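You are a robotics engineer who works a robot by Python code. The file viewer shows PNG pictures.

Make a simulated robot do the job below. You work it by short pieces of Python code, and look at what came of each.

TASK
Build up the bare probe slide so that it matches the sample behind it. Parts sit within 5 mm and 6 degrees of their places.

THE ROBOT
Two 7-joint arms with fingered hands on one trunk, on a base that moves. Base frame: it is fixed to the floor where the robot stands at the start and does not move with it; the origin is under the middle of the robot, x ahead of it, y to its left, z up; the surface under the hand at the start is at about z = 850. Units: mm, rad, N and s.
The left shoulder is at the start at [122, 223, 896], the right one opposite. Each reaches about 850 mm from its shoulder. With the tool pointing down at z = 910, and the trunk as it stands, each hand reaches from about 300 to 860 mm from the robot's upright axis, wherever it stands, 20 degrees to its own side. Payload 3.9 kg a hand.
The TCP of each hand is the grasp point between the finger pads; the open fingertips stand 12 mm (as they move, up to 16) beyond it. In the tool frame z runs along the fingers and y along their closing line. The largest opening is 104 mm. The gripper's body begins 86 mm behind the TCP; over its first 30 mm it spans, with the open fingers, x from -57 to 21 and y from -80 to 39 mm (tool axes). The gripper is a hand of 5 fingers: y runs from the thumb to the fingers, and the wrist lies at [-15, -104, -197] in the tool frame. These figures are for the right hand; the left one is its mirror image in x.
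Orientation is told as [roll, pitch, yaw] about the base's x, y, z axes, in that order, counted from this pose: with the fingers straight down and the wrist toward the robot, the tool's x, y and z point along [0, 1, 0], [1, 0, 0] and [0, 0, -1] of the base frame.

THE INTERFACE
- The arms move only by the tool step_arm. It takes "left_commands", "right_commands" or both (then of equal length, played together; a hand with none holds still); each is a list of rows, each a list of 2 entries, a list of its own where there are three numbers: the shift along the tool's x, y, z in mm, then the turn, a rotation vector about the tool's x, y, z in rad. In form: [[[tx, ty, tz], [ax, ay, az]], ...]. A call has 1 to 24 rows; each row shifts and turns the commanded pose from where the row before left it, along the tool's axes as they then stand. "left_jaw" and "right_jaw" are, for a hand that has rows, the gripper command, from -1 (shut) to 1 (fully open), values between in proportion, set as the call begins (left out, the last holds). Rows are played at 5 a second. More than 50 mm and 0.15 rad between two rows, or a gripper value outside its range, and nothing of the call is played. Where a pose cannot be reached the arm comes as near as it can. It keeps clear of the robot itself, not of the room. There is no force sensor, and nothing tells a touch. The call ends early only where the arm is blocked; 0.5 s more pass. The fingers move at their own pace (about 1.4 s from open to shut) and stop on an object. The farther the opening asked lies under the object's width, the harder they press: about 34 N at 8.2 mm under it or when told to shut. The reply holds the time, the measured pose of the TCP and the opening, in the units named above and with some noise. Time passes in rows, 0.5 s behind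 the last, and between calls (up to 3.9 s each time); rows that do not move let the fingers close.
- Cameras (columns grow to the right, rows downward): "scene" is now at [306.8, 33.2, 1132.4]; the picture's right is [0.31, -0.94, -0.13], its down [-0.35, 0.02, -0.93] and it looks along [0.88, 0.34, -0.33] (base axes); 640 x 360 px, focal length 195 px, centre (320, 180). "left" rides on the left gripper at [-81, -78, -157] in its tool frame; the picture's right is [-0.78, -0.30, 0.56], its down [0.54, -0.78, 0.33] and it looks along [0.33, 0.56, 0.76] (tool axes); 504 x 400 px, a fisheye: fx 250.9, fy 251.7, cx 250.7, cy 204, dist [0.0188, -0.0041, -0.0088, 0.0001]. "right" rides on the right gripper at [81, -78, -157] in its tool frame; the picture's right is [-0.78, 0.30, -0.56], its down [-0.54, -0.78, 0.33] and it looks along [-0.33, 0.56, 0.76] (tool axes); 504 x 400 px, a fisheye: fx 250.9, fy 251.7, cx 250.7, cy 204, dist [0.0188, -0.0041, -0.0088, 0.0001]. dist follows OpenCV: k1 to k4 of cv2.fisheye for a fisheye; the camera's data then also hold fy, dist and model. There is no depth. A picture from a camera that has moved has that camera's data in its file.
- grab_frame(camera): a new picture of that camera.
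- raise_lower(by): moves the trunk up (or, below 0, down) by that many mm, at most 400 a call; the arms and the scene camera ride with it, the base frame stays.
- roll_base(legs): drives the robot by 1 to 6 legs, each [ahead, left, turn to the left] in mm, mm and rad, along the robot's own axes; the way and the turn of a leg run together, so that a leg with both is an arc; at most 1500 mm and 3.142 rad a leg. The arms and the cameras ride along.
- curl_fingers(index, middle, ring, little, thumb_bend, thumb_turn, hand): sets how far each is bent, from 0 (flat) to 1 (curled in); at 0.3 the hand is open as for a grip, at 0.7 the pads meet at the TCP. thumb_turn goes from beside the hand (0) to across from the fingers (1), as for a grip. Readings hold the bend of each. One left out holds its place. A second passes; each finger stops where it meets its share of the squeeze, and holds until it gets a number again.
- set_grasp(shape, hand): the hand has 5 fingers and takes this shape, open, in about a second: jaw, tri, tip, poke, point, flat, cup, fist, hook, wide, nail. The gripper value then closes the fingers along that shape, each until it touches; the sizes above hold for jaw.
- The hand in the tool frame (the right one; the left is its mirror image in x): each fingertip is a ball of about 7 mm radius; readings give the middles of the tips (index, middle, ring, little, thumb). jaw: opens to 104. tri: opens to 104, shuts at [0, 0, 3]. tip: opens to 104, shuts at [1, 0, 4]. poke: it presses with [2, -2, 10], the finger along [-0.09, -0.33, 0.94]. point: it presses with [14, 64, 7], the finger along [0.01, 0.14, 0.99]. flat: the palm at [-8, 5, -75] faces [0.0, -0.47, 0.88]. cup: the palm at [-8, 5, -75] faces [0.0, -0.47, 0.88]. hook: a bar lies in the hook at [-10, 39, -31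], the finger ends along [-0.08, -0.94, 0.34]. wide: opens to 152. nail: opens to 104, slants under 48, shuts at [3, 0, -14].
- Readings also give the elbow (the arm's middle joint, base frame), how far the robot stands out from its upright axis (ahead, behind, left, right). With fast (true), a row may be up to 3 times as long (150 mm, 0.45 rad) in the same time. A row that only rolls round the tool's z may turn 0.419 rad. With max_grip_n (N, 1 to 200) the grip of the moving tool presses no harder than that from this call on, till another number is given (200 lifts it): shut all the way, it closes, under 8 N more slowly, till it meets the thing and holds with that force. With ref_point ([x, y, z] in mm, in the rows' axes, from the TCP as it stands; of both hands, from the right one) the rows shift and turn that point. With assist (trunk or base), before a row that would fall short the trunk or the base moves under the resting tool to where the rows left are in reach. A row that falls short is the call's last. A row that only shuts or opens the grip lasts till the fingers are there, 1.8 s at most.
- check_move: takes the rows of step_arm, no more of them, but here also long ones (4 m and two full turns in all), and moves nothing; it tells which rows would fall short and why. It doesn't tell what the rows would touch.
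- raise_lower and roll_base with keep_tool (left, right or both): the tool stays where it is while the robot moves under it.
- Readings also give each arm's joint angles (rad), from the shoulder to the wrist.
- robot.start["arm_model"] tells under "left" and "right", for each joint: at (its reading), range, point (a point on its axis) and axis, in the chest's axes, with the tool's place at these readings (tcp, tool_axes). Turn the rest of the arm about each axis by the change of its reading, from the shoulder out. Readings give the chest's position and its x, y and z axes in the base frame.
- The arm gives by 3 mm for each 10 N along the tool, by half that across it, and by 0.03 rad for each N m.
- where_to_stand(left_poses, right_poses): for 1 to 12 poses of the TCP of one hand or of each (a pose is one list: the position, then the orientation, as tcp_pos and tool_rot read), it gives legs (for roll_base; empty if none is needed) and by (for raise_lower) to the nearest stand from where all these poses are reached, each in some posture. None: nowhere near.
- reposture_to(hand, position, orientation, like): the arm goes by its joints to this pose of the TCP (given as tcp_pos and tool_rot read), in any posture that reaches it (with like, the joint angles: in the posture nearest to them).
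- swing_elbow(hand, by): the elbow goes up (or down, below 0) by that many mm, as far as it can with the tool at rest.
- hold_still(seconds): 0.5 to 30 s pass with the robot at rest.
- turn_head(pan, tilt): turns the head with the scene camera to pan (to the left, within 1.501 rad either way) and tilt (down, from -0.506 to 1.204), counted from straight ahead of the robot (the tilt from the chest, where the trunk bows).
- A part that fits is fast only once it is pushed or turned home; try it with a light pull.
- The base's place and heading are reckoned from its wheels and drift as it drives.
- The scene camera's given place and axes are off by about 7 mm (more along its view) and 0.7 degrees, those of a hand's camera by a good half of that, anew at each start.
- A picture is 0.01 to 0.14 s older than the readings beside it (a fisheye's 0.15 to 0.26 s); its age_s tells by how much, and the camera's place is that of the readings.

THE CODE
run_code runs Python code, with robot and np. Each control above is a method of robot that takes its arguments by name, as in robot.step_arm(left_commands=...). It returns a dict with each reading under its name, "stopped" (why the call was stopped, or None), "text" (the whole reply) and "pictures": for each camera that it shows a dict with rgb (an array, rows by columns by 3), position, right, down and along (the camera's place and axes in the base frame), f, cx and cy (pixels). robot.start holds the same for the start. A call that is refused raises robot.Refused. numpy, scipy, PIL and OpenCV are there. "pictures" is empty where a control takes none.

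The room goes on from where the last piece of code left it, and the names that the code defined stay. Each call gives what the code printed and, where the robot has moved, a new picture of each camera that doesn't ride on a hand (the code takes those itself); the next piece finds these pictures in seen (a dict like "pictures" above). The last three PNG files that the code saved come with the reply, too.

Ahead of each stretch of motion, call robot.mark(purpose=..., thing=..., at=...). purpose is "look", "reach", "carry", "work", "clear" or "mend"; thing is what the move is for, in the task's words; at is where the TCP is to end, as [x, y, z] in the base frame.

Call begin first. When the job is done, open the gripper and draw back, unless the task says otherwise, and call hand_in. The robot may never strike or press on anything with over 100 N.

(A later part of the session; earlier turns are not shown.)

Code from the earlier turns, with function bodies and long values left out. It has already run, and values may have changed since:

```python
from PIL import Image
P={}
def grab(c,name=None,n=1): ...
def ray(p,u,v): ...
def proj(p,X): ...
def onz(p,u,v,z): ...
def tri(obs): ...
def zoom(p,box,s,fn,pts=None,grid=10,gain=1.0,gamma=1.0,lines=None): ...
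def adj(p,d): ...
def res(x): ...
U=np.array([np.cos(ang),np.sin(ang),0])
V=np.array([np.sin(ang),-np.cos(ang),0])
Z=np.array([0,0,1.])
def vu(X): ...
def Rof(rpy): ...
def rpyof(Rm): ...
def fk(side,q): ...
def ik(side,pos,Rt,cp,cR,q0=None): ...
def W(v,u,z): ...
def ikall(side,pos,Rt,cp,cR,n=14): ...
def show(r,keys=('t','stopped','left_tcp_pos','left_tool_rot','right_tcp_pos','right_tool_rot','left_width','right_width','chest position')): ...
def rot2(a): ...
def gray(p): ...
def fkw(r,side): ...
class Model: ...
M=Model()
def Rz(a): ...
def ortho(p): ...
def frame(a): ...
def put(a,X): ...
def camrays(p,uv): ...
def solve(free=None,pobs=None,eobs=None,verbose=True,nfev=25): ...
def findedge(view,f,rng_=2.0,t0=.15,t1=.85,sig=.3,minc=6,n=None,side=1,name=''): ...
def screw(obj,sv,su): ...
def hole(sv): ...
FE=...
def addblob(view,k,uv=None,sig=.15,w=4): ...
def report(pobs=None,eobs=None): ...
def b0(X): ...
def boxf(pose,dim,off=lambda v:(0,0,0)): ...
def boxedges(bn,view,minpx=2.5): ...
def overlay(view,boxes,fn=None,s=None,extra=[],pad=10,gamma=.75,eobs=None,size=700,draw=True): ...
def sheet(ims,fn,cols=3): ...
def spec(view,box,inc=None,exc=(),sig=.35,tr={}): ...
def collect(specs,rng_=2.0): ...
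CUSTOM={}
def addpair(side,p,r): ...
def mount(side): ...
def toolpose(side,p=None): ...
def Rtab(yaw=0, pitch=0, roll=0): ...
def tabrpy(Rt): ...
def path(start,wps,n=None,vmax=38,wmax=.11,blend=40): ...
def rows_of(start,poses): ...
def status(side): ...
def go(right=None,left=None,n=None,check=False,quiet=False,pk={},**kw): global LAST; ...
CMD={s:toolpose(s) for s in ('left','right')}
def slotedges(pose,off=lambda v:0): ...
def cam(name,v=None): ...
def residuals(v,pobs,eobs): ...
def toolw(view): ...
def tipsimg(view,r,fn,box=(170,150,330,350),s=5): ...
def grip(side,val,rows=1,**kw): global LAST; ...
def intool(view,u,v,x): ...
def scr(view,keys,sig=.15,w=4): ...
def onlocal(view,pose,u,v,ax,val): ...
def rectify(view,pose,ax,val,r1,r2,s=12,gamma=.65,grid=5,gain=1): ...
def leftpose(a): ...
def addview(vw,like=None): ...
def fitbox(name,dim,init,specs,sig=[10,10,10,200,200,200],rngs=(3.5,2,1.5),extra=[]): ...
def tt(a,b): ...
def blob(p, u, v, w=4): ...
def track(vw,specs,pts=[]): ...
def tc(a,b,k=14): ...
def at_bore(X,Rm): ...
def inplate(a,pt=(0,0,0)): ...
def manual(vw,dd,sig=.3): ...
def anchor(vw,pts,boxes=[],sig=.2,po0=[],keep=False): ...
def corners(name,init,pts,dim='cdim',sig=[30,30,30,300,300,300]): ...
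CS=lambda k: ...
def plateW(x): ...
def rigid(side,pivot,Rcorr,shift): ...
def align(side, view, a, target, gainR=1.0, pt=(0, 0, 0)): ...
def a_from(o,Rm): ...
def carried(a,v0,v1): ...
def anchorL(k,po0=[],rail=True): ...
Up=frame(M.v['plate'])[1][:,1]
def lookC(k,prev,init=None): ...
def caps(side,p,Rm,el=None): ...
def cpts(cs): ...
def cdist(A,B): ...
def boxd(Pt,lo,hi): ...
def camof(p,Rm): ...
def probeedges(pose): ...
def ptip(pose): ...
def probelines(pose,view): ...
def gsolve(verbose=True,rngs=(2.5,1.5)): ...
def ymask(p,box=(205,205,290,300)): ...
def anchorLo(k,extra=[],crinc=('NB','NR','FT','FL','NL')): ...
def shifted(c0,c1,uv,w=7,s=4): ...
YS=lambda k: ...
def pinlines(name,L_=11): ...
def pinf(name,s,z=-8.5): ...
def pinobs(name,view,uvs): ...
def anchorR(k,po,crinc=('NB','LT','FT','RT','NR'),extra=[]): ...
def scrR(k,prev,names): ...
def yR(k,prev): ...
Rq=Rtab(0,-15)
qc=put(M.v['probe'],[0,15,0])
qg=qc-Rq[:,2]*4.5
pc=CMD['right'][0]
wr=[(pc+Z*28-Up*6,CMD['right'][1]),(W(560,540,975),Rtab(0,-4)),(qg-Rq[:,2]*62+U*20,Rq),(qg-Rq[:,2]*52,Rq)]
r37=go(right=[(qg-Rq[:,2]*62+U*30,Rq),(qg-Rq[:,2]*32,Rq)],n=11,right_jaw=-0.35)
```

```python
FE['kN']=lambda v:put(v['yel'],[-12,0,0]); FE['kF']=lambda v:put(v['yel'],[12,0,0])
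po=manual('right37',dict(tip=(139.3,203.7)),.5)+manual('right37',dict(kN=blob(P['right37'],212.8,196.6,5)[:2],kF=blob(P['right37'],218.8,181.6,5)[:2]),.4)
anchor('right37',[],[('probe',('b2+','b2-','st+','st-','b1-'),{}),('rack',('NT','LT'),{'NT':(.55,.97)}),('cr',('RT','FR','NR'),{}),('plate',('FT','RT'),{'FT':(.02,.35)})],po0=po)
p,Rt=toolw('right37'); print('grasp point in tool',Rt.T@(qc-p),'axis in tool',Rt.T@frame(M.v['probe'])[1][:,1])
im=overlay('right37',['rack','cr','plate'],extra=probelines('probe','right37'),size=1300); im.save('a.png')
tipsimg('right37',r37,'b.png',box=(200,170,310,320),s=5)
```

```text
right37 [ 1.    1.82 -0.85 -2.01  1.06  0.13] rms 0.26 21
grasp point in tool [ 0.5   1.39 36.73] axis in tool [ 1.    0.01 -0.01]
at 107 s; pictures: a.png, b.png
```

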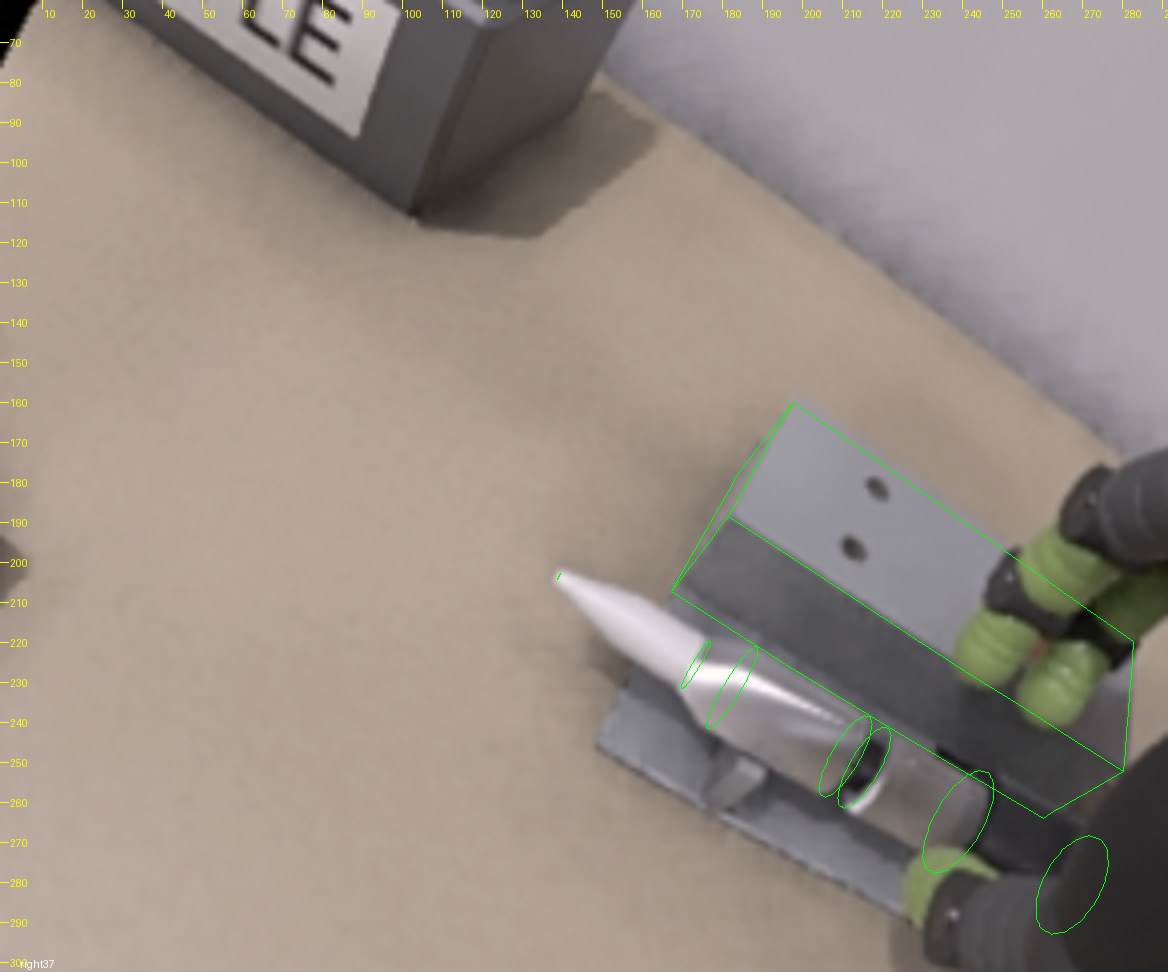

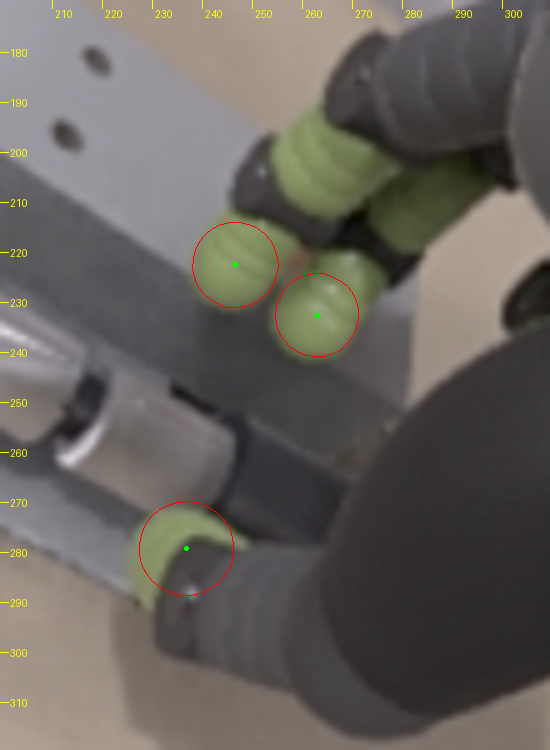

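```python
Rqc=CMD['right'][1]; tq=CMD['right'][0]+Rqc@np.array([1.3,1.3,33.7])
r38=go(right=[(tq,Rqc)],n=4)
grab('right','right38',6); addview('right38','right37')
r39=grip('right',-1,rows=2,max_grip_n=15)
grab('right','right39',4); grab('left','left39',4); addview('right39','right37')
sheet([zoom(P['right%d'%k],(130,160,310,310),5,None,gamma=.7) for k in (38,39)],'a.png')
```

```text
right at [638.55 324.92 908.16] [ -0.07 -14.91   0.34] | off cmd [-0.14  0.5   1.41] mrad [-1.1   1.54  5.67] w 35.4
right at [638.13 325.35 907.11] [  0.13 -14.82   0.34] | off cmd [-0.56  0.93  0.36] mrad [2.19 3.15 6.56] w 17.5
[[8.9, 14.4, 3.6], [-8.9, 15.1, 4.3], [-25.5, -7.1, -55.2], [-35.6, -7.8, -62.9], [0.3, -15.8, 2.8]] [0.65, 0.65, 0.96, 0.97, 0.63, 1.0]
at 110 s; pictures: scene, a.png
```

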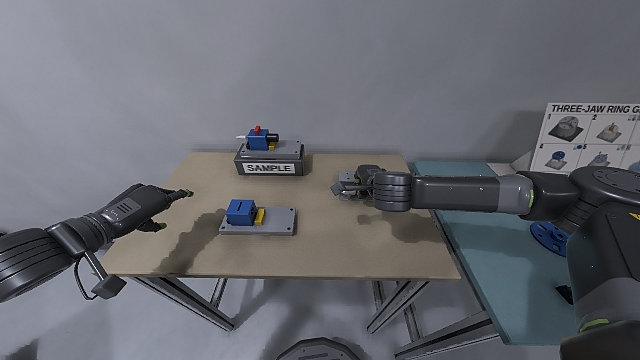

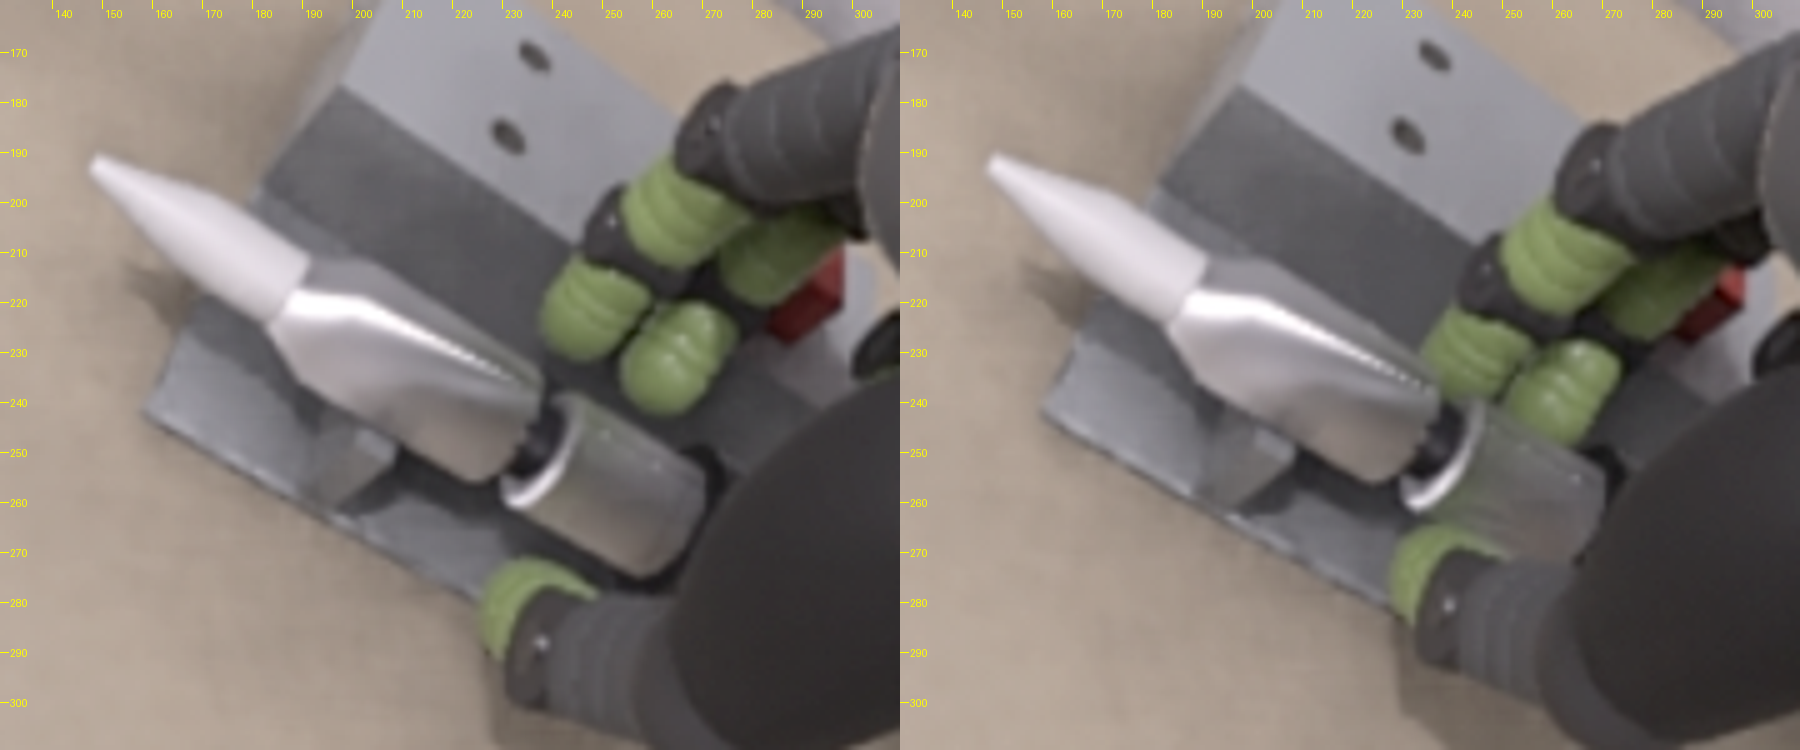

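```python
robot.mark(purpose='carry',thing='probe',at=[float(a) for a in plateW([0,-25,38])])
r40=go(right=[(tq+Z*1,Rqc),(tq+Z*8,Rqc)],n=5,pk=dict(vmax=3,blend=1)); print(r40['right_fingertips'],r40['t'])
grab('right','right40',3); grab('left','left40',3); addview('right40','right37')
sheet([zoom(P['right%d'%k],(130,160,310,310),5,None,gamma=.7) for k in (39,40)],'a.png')
sheet([zoom(P['left%d'%k],(335,0,395,40),8,None,gamma=.7) for k in (39,40)],'b.png')
```

```text
right at [638.83 325.12 914.29] [ -0.03 -14.85   0.31] | off cmd [ 0.14  0.7  -0.46] mrad [-0.57  2.67  5.19] w 15.4
[[8.0, 13.8, 3.8], [-8.9, 13.6, 2.9], [-24.8, -5.8, -65.3], [-37.2, -6.2, -70.5], [0.0, -15.8, 2.6]] 111.1
at 111 s; pictures: scene, a.png, b.png
```

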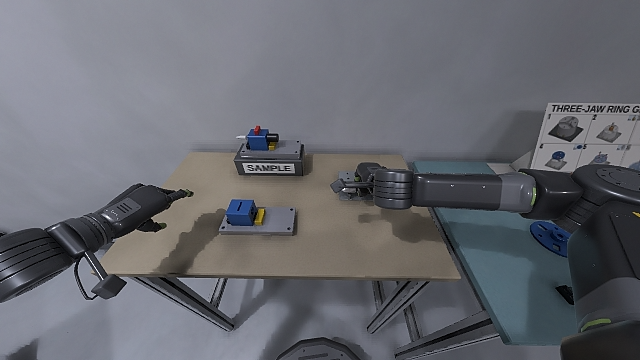

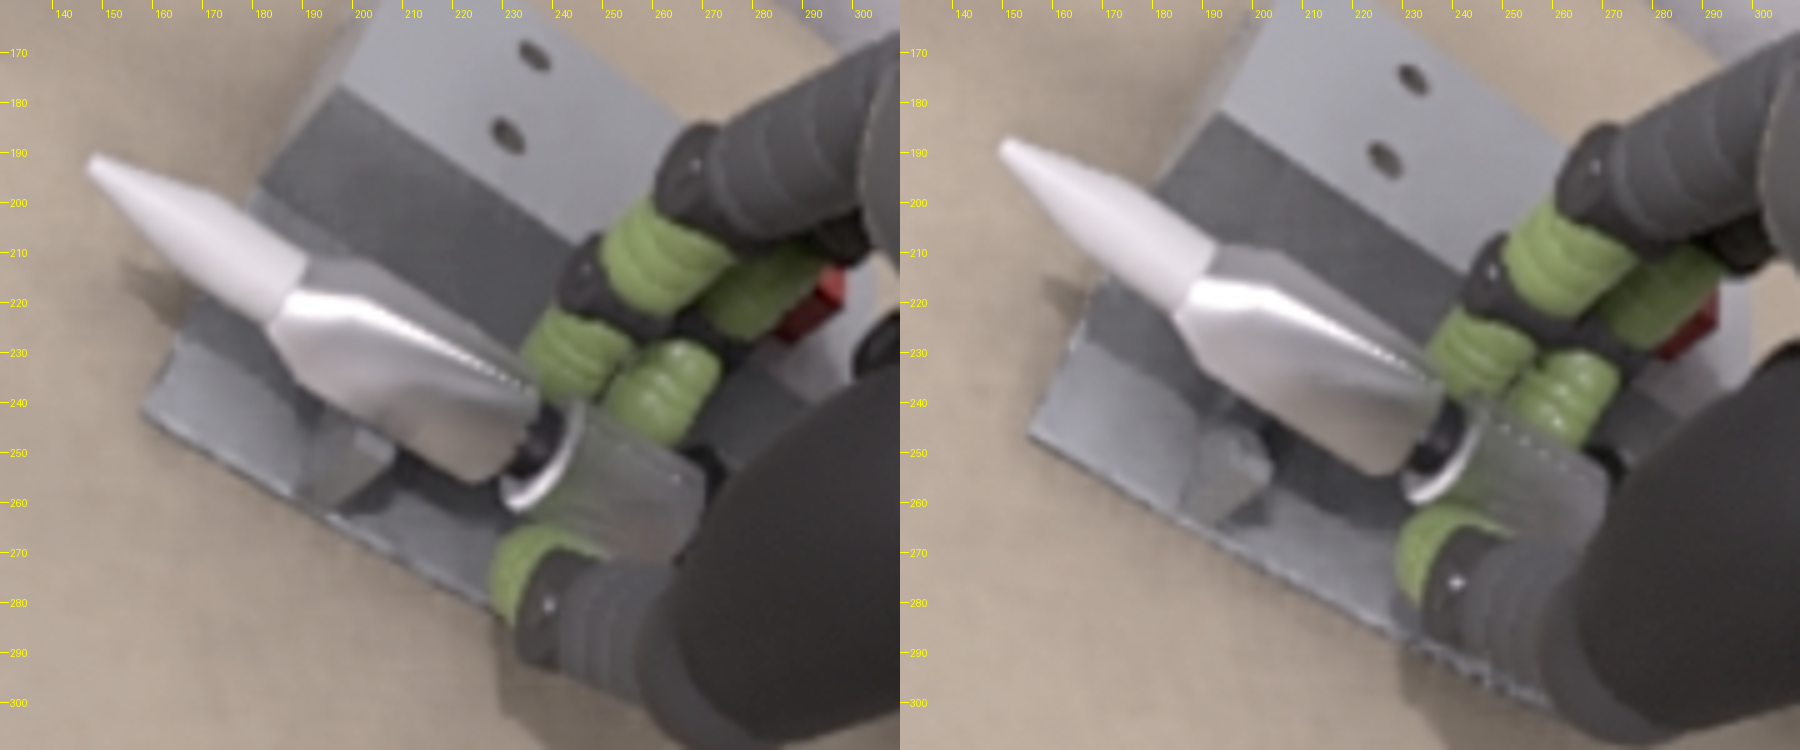

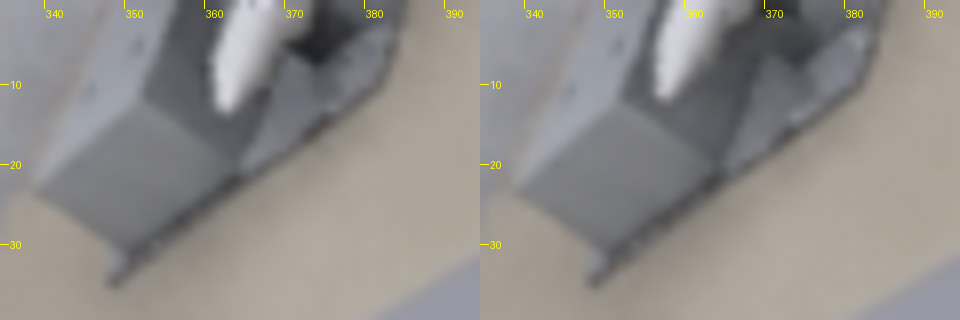

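```python
r41=go(right=[(tq+Z*28-V*3,Rqc)],n=5); print(r41['right_fingertips'],r41['t'])
grab('right','right41',3); addview('right41','right37')
sheet([zoom(P['right%d'%k],(130,160,310,310),5,None,gamma=.7) for k in (40,41)],'a.png')
```

```text
right at [637.21 325.67 935.37] [  0.03 -14.83   0.33] | off cmd [1.52 1.24 0.61] mrad [0.49 3.   5.83] w 15.4
[[8.0, 13.8, 3.8], [-8.9, 13.6, 2.9], [-24.1, -5.0, -64.7], [-35.8, -4.8, -70.4], [0.0, -15.8, 2.6]] 112.6
at 113 s; pictures: scene, a.png
```

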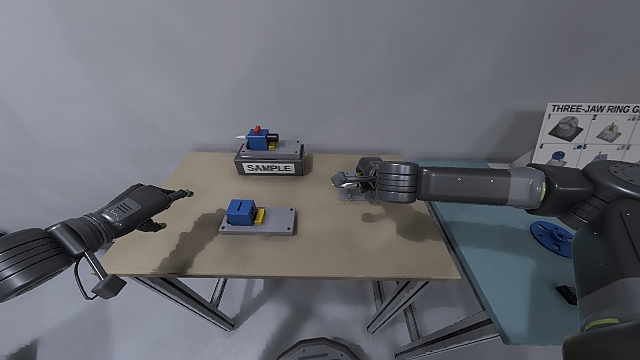

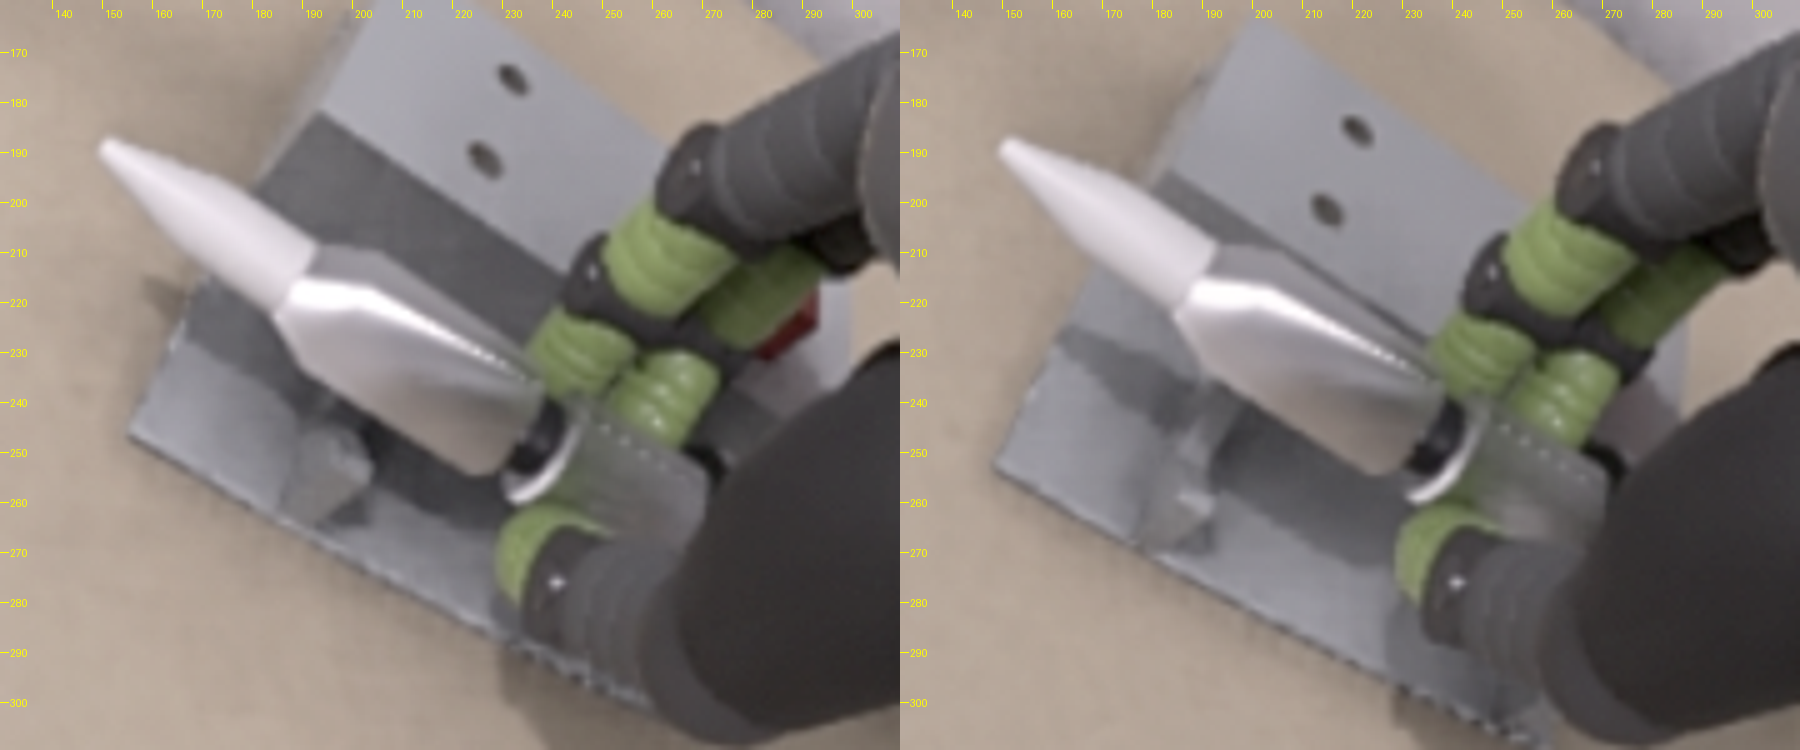

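```python
Rq0=Rtab(0.8,0); hq=plateW([-0.5,-102,37.6])
r42=go(right=[(W(620,345,945),Rtab(0,-13)),(W(545,455,942),Rtab(.8,-2)),(hq,Rq0)],n=11); print(r42['right_fingertips'],r42['t'])
grab('right','right42',8); grab('left','left42',8); addview('right42'); addview('left42','left36')
zoom(P['right42'],(20,70,300,320),5,'a.png',gamma=.7); zoom(P['left42'],(320,0,430,110),9,'b.png',gamma=.7)
```

```text
right at [539.28 510.54 936.04] [ 0.1  -0.13  0.77] | off cmd [1.18 0.24 0.77] mrad [ 1.7  -2.17 -0.44] w 15.3
[[8.0, 13.8, 3.8], [-9.1, 14.4, 3.9], [-25.3, -4.2, -66.4], [-35.8, -4.8, -70.4], [0.0, -15.8, 2.6]] 115.3
at 115 s; pictures: scene, a.png, b.png
```

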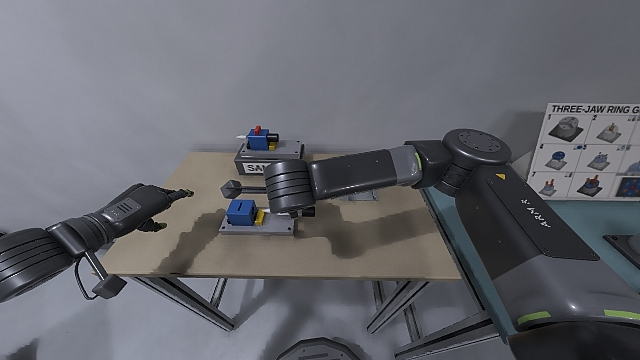

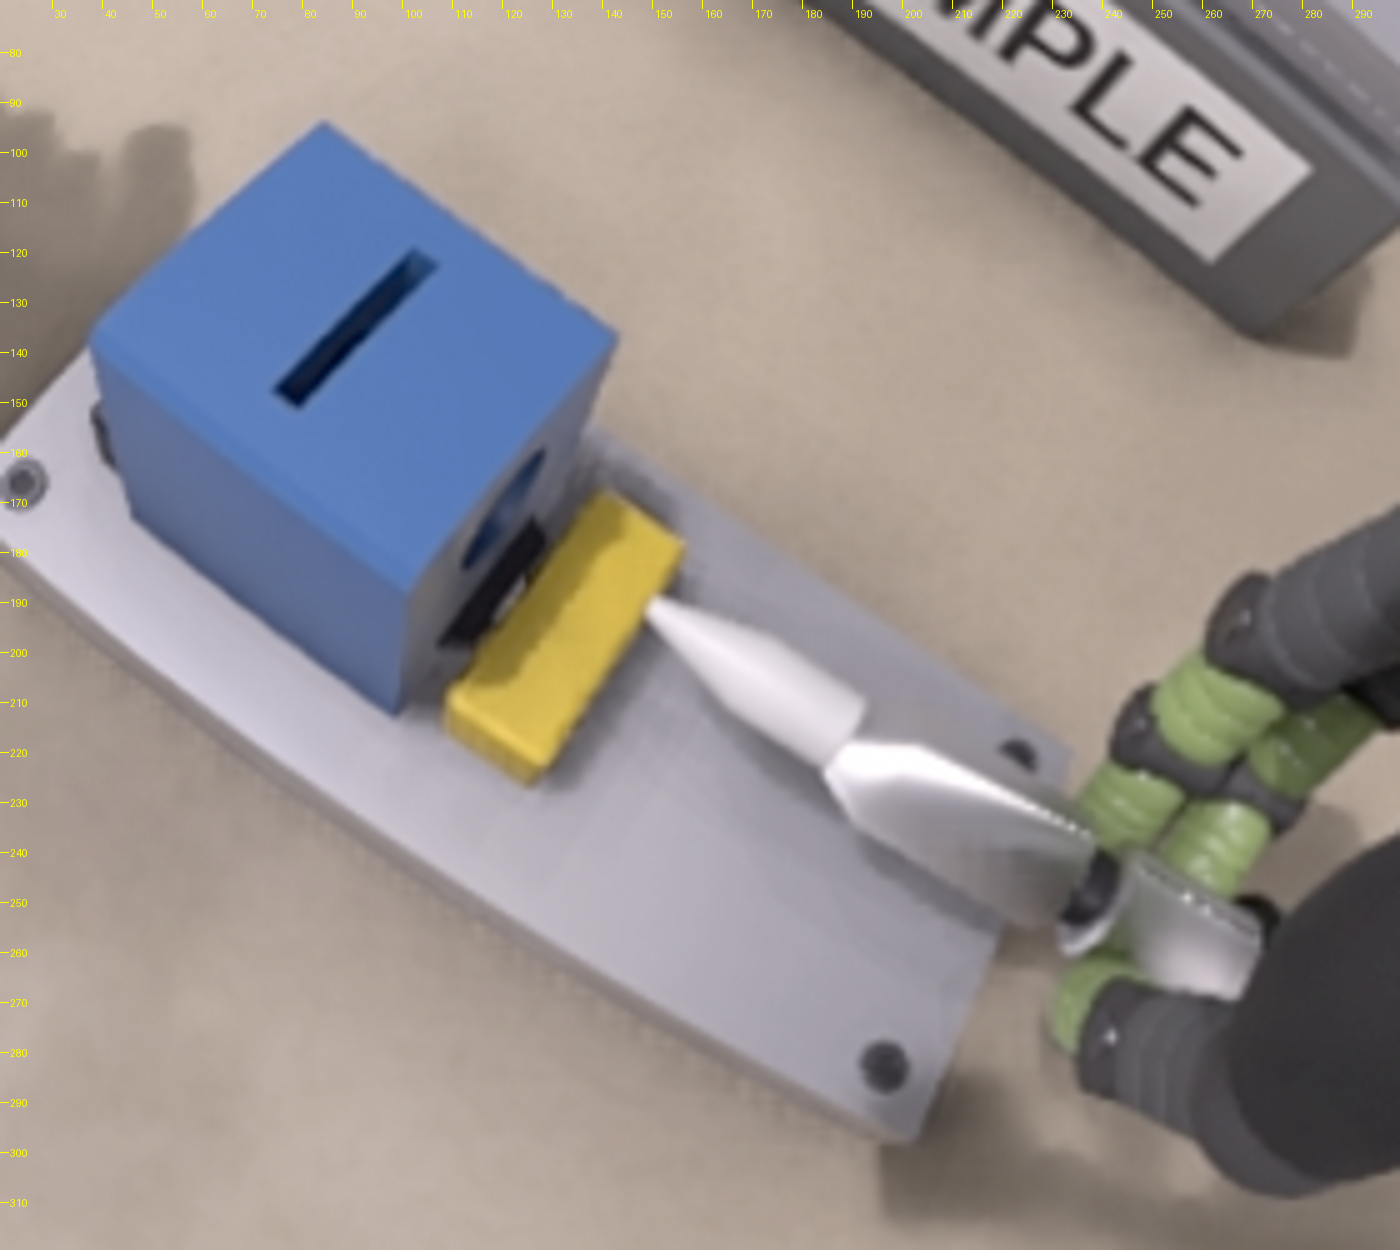

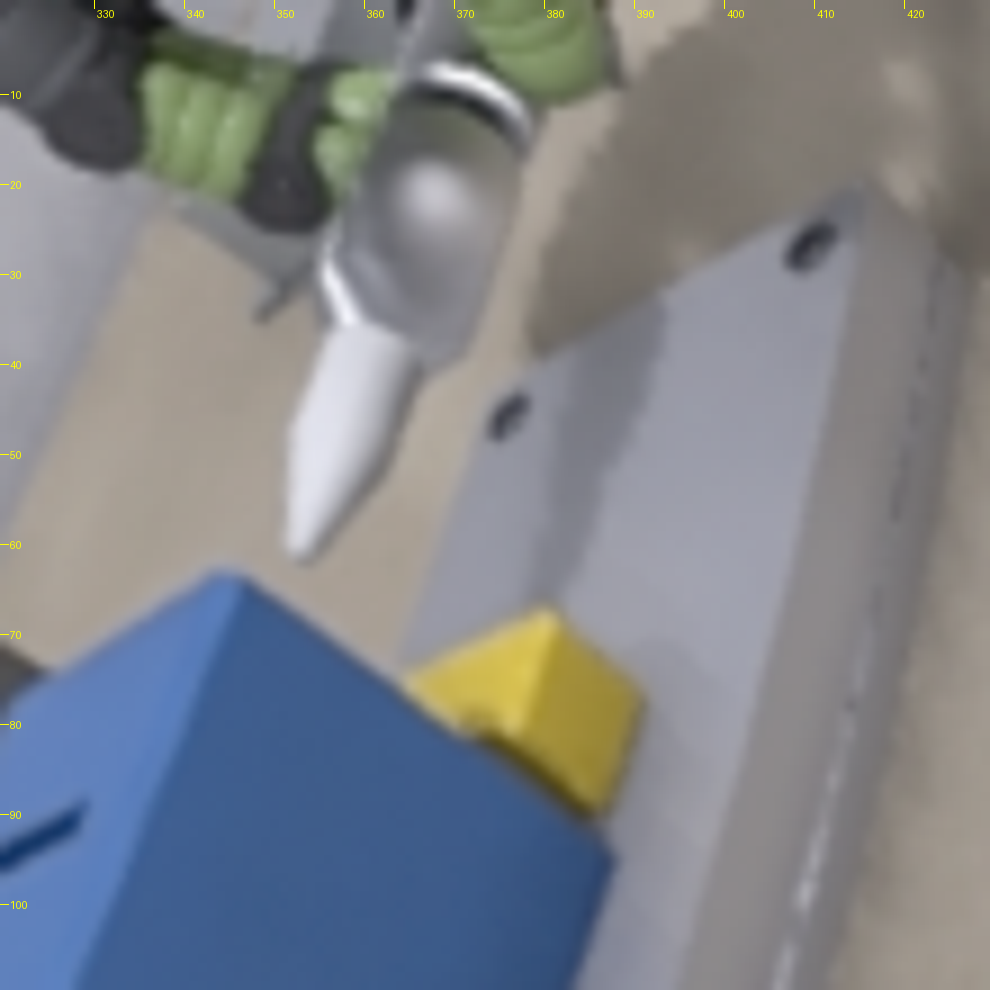

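```python
anchor('right42',[],[('plate',('NT',),{}),('plate',('RT',),{'RT':(.05,.5)}),('cr',('NB','LT','FT','NL','FR'),{}),('slotr',('L','R'),{})],po0=manual('right42',dict(pNL=blob(P['right42'],23.8,166,7)[:2],pNR=blob(P['right42'],196.4,282.8,8)[:2]),.25))
anchorLo(42,crinc=('NB','NR','FT','FL','NL','RT'))
def fitprobe(name,init,specs,tips,sig=[10,10,10,100,100,.01],rngs=(3,2,1.5)):
    M.add(name,init,sig); CUSTOM[name]=probeedges(name)
    po=[dict(view=vw,f=ptip(name),uv=np.array(uv,float),sig=.5,name='tip') for vw,uv in tips]
    if po: solve([name],pobs=po,eobs=[],verbose=False,nfev=3)
    sp=[(vw,name,inc,(),.3,{}) for vw,inc in specs]
    for rg_ in rngs:
        eo=collect(sp,rg_); solve([name],pobs=po,eobs=eo,verbose=False,nfev=4)
    report(po,eo); return eo
def probe_in_plate(name):
    a=inplate(M.v[name],(0,0,0))[0]; b=inplate(M.v[name],(0,60,0))[0]; d=(b-a)/60
    return 'cap',a,'u60',b,'tip',inplate(M.v[name],(0,M.v['qdim'][3],0))[0],'yaw',round(np.degrees(-d[0]),2),'pitch up',round(np.degrees(d[2]),2)
ini=np.array([539,494,932,0,0,0.])
eo=fitprobe('q42',ini,[('right42',('b2+','b2-','st+','st-')),('left42',('b2+','b2-','st+','st-'))],[('right42',(150.2,190.3)),('left42',(352.7,60.8))],sig=[4,4,4,60,60,.01])
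print(probe_in_plate('q42'),M.sd['q42']); print('bore',inplate(M.v['cr'],(0,-28.2,34.3))[0])
sheet([overlay('right42',[],eobs=eo,extra=probelines('q42','right42'),size=800),overlay('left42',[],eobs=eo,extra=probelines('q42','left42')[32:],size=800)],'a.png')
sheet([rectify('right42','cr',1,-28.2,(-25,25),(0,55),11,gamma=.55),rectify('left42','cr',1,28.2,(-25,25),(0,55),11,gamma=.55)],'b.png')
```

```text
right42 [-0.2   0.59  1.33  1.89 -4.88  0.52] rms 0.29 28
left42 [ 0.51  0.66 -1.64 -1.59 -1.27  1.05] rms 0.32 34

right42: tip [-0.4  0.4] 
left42: tip [ 0.2 -0.1] 
right42: q42b2+ [-0.1 -0.1] q42b2- [-0.1] q42st+ [0. 0.] q42st- [-0.2 -0.2] 
left42: q42b2+ [-0.1 -0.1] q42b2- [-0.6  0.7] q42st+ [0.3] q42st- [0.1] 
('cap', array([  -0.01, -118.39,   34.21]), 'u60', array([ -0.25, -58.4 ,  34.99]), 'tip', array([ -0.42, -15.76,  35.54]), 'yaw', np.float64(0.23), 'pitch up', np.float64(0.74)) [0.51 0.33 0.65 7.41 9.65 0.01]
bore [-0.74  9.21 34.31]
at 115 s; pictures: a.png, b.png
```

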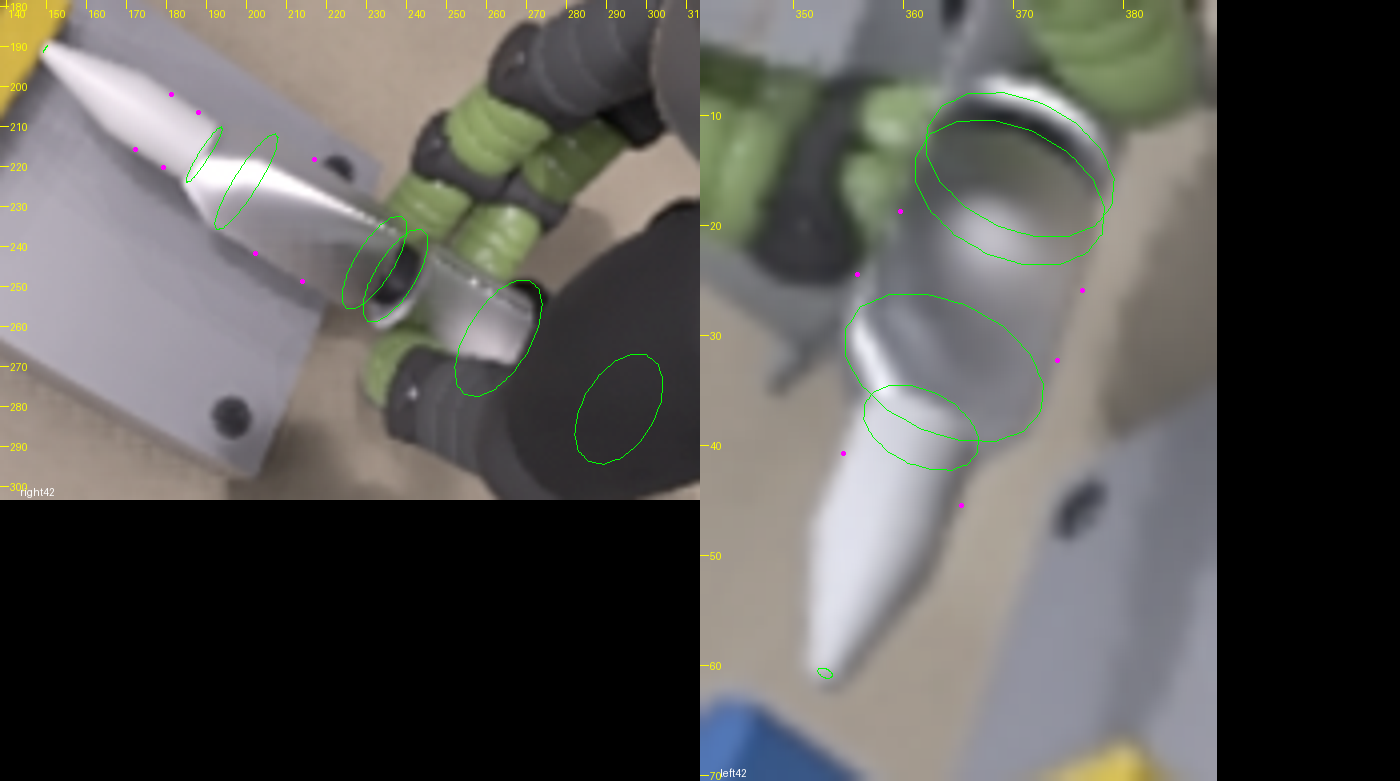

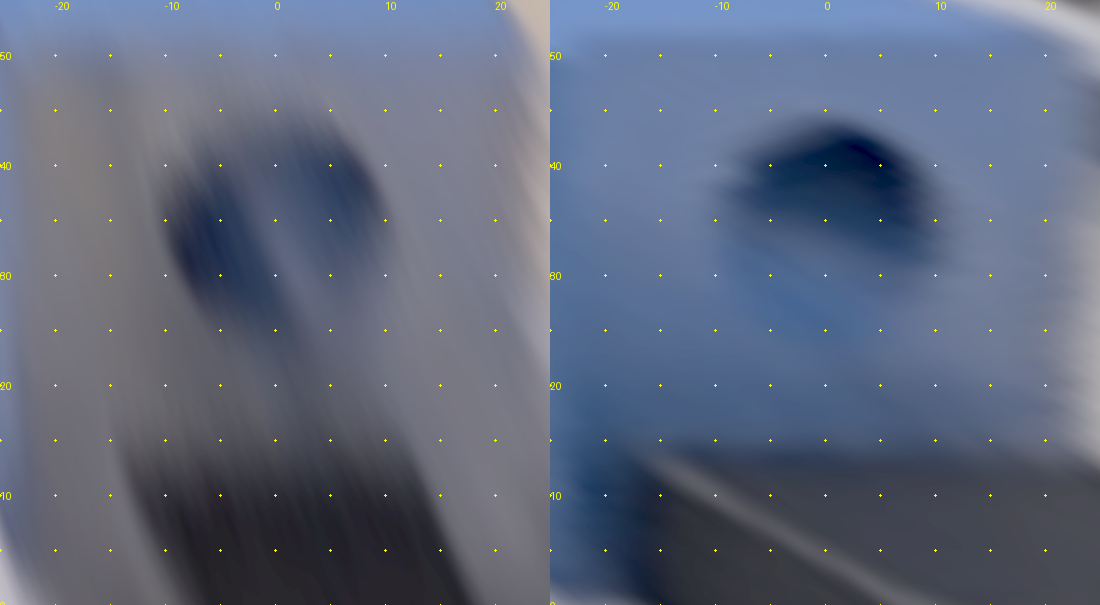

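```python
import inspect
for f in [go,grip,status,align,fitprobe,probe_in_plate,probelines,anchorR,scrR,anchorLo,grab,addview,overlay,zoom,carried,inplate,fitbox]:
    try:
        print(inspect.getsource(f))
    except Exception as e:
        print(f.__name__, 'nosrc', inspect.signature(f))
print({k:np.round(v,2).tolist() for k,v in M.v.items() if not k.startswith('cam') and len(np.atleast_1d(v))<8 and k in ('plate','samp','cr','yp','red','rdim','rack','qdim','sloc','q42','cdim','ydim','slot','slotr')})
print(list(M.v.keys()))
print(status('right'))
```

```text
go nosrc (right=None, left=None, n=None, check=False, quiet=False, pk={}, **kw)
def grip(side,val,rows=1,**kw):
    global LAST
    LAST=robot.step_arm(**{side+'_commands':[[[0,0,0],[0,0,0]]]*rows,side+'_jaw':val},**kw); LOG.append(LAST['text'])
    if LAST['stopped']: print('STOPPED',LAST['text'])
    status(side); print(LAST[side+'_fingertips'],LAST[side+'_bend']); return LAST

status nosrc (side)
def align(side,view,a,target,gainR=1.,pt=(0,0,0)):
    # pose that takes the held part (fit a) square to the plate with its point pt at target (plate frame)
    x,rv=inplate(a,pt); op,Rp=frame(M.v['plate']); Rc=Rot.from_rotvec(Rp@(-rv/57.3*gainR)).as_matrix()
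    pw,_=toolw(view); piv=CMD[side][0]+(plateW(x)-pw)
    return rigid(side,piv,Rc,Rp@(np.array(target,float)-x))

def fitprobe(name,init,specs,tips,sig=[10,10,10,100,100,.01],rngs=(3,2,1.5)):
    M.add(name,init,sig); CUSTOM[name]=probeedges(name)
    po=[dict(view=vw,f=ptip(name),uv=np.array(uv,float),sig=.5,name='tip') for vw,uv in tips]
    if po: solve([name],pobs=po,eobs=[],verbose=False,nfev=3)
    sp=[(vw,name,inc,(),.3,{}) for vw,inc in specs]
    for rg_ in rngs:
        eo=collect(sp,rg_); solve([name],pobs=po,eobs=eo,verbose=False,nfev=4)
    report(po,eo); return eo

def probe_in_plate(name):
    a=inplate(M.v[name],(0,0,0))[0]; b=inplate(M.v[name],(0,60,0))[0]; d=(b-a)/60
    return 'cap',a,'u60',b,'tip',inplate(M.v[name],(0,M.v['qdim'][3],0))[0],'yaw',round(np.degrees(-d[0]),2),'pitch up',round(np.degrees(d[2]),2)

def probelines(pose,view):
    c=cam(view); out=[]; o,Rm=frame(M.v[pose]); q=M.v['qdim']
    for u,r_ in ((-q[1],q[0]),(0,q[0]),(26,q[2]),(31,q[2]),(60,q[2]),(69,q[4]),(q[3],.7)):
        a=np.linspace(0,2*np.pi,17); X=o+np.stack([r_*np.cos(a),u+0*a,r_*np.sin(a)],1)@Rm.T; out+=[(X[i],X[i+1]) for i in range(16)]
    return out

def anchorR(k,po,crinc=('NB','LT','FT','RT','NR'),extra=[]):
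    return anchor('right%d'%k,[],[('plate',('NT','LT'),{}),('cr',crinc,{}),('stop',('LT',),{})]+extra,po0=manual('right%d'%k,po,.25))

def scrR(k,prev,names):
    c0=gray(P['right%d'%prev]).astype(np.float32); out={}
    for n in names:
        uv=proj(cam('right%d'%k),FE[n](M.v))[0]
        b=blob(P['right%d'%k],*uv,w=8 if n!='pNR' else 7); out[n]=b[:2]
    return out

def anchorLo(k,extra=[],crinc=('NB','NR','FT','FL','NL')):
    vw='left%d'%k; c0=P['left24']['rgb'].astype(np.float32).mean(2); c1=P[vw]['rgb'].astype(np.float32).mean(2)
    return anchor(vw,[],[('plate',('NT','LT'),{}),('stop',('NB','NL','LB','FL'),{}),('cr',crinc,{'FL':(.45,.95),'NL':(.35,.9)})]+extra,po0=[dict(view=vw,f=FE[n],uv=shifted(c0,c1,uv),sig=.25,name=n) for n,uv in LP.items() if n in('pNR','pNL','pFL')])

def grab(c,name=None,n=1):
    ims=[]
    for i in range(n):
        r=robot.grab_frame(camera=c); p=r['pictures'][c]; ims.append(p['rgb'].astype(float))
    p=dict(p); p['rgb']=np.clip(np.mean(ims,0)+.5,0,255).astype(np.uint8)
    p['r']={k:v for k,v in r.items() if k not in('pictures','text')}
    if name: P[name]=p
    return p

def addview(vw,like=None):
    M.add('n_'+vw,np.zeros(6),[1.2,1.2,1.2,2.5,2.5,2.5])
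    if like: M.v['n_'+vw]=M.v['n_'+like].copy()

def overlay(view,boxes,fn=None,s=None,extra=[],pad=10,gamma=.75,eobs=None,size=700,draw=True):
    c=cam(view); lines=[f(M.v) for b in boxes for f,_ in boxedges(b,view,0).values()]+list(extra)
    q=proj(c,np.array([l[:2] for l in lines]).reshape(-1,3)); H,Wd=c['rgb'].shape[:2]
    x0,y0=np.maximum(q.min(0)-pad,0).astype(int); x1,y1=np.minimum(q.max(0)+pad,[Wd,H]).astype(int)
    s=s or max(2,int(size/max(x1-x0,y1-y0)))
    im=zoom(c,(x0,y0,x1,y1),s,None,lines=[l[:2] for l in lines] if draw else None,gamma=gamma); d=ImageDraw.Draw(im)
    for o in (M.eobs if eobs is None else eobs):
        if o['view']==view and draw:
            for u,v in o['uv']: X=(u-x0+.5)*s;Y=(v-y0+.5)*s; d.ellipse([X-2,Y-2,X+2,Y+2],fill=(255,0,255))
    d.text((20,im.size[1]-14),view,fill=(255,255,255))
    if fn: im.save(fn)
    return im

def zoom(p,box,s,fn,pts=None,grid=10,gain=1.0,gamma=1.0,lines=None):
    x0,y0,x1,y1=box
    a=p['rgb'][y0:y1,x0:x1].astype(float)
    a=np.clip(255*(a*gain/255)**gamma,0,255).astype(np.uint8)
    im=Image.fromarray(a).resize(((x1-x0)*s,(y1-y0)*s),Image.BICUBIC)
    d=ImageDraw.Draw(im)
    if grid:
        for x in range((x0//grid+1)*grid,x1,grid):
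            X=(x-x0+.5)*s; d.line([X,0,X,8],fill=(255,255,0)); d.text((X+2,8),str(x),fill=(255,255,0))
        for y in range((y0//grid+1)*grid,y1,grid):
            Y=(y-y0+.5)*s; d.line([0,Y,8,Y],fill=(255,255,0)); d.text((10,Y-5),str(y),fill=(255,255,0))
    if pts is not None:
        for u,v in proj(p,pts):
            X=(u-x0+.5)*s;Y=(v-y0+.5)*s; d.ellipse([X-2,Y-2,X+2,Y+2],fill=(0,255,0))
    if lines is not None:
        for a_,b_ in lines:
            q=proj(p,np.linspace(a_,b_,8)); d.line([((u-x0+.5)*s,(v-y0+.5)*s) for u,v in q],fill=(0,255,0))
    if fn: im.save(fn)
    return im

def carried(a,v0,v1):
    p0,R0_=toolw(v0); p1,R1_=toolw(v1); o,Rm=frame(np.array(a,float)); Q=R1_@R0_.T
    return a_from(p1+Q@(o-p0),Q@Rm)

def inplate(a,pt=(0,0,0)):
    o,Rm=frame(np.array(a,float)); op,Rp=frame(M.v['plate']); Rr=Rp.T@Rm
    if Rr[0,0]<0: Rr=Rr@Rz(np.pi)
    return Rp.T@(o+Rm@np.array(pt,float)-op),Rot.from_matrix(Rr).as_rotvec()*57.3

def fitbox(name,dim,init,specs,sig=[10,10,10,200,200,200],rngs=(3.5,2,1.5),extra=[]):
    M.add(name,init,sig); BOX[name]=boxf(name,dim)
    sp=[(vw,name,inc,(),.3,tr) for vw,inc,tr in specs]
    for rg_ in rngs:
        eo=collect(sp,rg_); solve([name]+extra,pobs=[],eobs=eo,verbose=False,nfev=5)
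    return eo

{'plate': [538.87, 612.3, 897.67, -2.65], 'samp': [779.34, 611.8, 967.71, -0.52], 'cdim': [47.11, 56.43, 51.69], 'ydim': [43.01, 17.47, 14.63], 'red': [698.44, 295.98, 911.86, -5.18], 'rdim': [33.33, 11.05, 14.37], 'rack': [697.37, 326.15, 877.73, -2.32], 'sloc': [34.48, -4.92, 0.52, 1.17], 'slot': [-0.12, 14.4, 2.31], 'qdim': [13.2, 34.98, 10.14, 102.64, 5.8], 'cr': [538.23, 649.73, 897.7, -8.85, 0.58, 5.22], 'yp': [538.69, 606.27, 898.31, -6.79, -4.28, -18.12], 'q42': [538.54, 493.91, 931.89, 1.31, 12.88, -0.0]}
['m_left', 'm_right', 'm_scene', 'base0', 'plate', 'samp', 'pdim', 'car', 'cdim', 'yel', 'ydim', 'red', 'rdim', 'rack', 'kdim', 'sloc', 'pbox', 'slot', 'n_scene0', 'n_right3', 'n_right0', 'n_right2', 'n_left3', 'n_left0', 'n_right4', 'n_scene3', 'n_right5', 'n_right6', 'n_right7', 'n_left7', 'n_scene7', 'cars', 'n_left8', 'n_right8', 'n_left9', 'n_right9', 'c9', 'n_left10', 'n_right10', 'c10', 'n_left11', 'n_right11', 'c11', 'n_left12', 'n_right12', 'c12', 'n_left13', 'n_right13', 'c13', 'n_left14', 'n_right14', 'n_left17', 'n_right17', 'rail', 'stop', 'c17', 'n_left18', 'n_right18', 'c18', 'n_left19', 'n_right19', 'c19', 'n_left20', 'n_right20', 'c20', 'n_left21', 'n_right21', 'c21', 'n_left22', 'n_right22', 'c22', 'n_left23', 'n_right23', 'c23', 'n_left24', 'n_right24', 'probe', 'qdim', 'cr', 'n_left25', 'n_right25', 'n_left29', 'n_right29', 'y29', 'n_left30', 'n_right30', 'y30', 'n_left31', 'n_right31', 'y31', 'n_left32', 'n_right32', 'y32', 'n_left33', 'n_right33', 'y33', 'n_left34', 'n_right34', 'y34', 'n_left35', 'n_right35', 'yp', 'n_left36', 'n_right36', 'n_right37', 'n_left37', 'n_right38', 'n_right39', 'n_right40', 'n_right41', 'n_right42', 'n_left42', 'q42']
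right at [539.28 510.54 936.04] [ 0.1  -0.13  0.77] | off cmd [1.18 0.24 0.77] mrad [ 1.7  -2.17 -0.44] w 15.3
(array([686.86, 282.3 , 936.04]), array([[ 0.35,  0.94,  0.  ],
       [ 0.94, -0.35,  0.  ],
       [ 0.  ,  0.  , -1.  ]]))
at 115 s; pictures: none, as the robot has not moved
```

```python
grab('right','right43',4); grab('left','left43',4); grab('scene','scene43',4)
ims=[Image.fromarray(P['right43']['rgb']).resize((1008,800),Image.BICUBIC),Image.fromarray(P['left43']['rgb']).resize((1008,800),Image.BICUBIC)]
ims[0].save('a.png'); ims[1].save('b.png'); Image.fromarray(P['scene43']['rgb']).resize((1280,720),Image.BICUBIC).save('c.png')
print(P['right43']['r'])
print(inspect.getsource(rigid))
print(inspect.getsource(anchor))
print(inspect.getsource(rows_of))
```

```text
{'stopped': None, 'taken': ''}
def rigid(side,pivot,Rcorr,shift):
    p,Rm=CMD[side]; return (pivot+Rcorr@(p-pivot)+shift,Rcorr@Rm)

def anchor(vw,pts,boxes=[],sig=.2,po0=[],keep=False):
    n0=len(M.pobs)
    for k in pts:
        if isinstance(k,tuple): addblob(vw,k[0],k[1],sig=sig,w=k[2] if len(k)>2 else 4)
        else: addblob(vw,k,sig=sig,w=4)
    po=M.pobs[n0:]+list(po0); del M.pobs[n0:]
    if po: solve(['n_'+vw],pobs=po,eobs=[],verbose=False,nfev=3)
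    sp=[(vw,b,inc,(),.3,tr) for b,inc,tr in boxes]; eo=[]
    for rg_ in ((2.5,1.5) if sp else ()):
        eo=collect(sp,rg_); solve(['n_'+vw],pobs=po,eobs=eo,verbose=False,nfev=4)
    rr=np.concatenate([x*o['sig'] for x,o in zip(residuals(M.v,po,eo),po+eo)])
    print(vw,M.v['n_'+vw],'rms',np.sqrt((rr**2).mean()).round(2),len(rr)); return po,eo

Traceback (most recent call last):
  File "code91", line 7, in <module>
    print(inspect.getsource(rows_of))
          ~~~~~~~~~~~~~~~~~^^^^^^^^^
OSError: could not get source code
at 115 s; pictures: a.png, b.png, c.png
```

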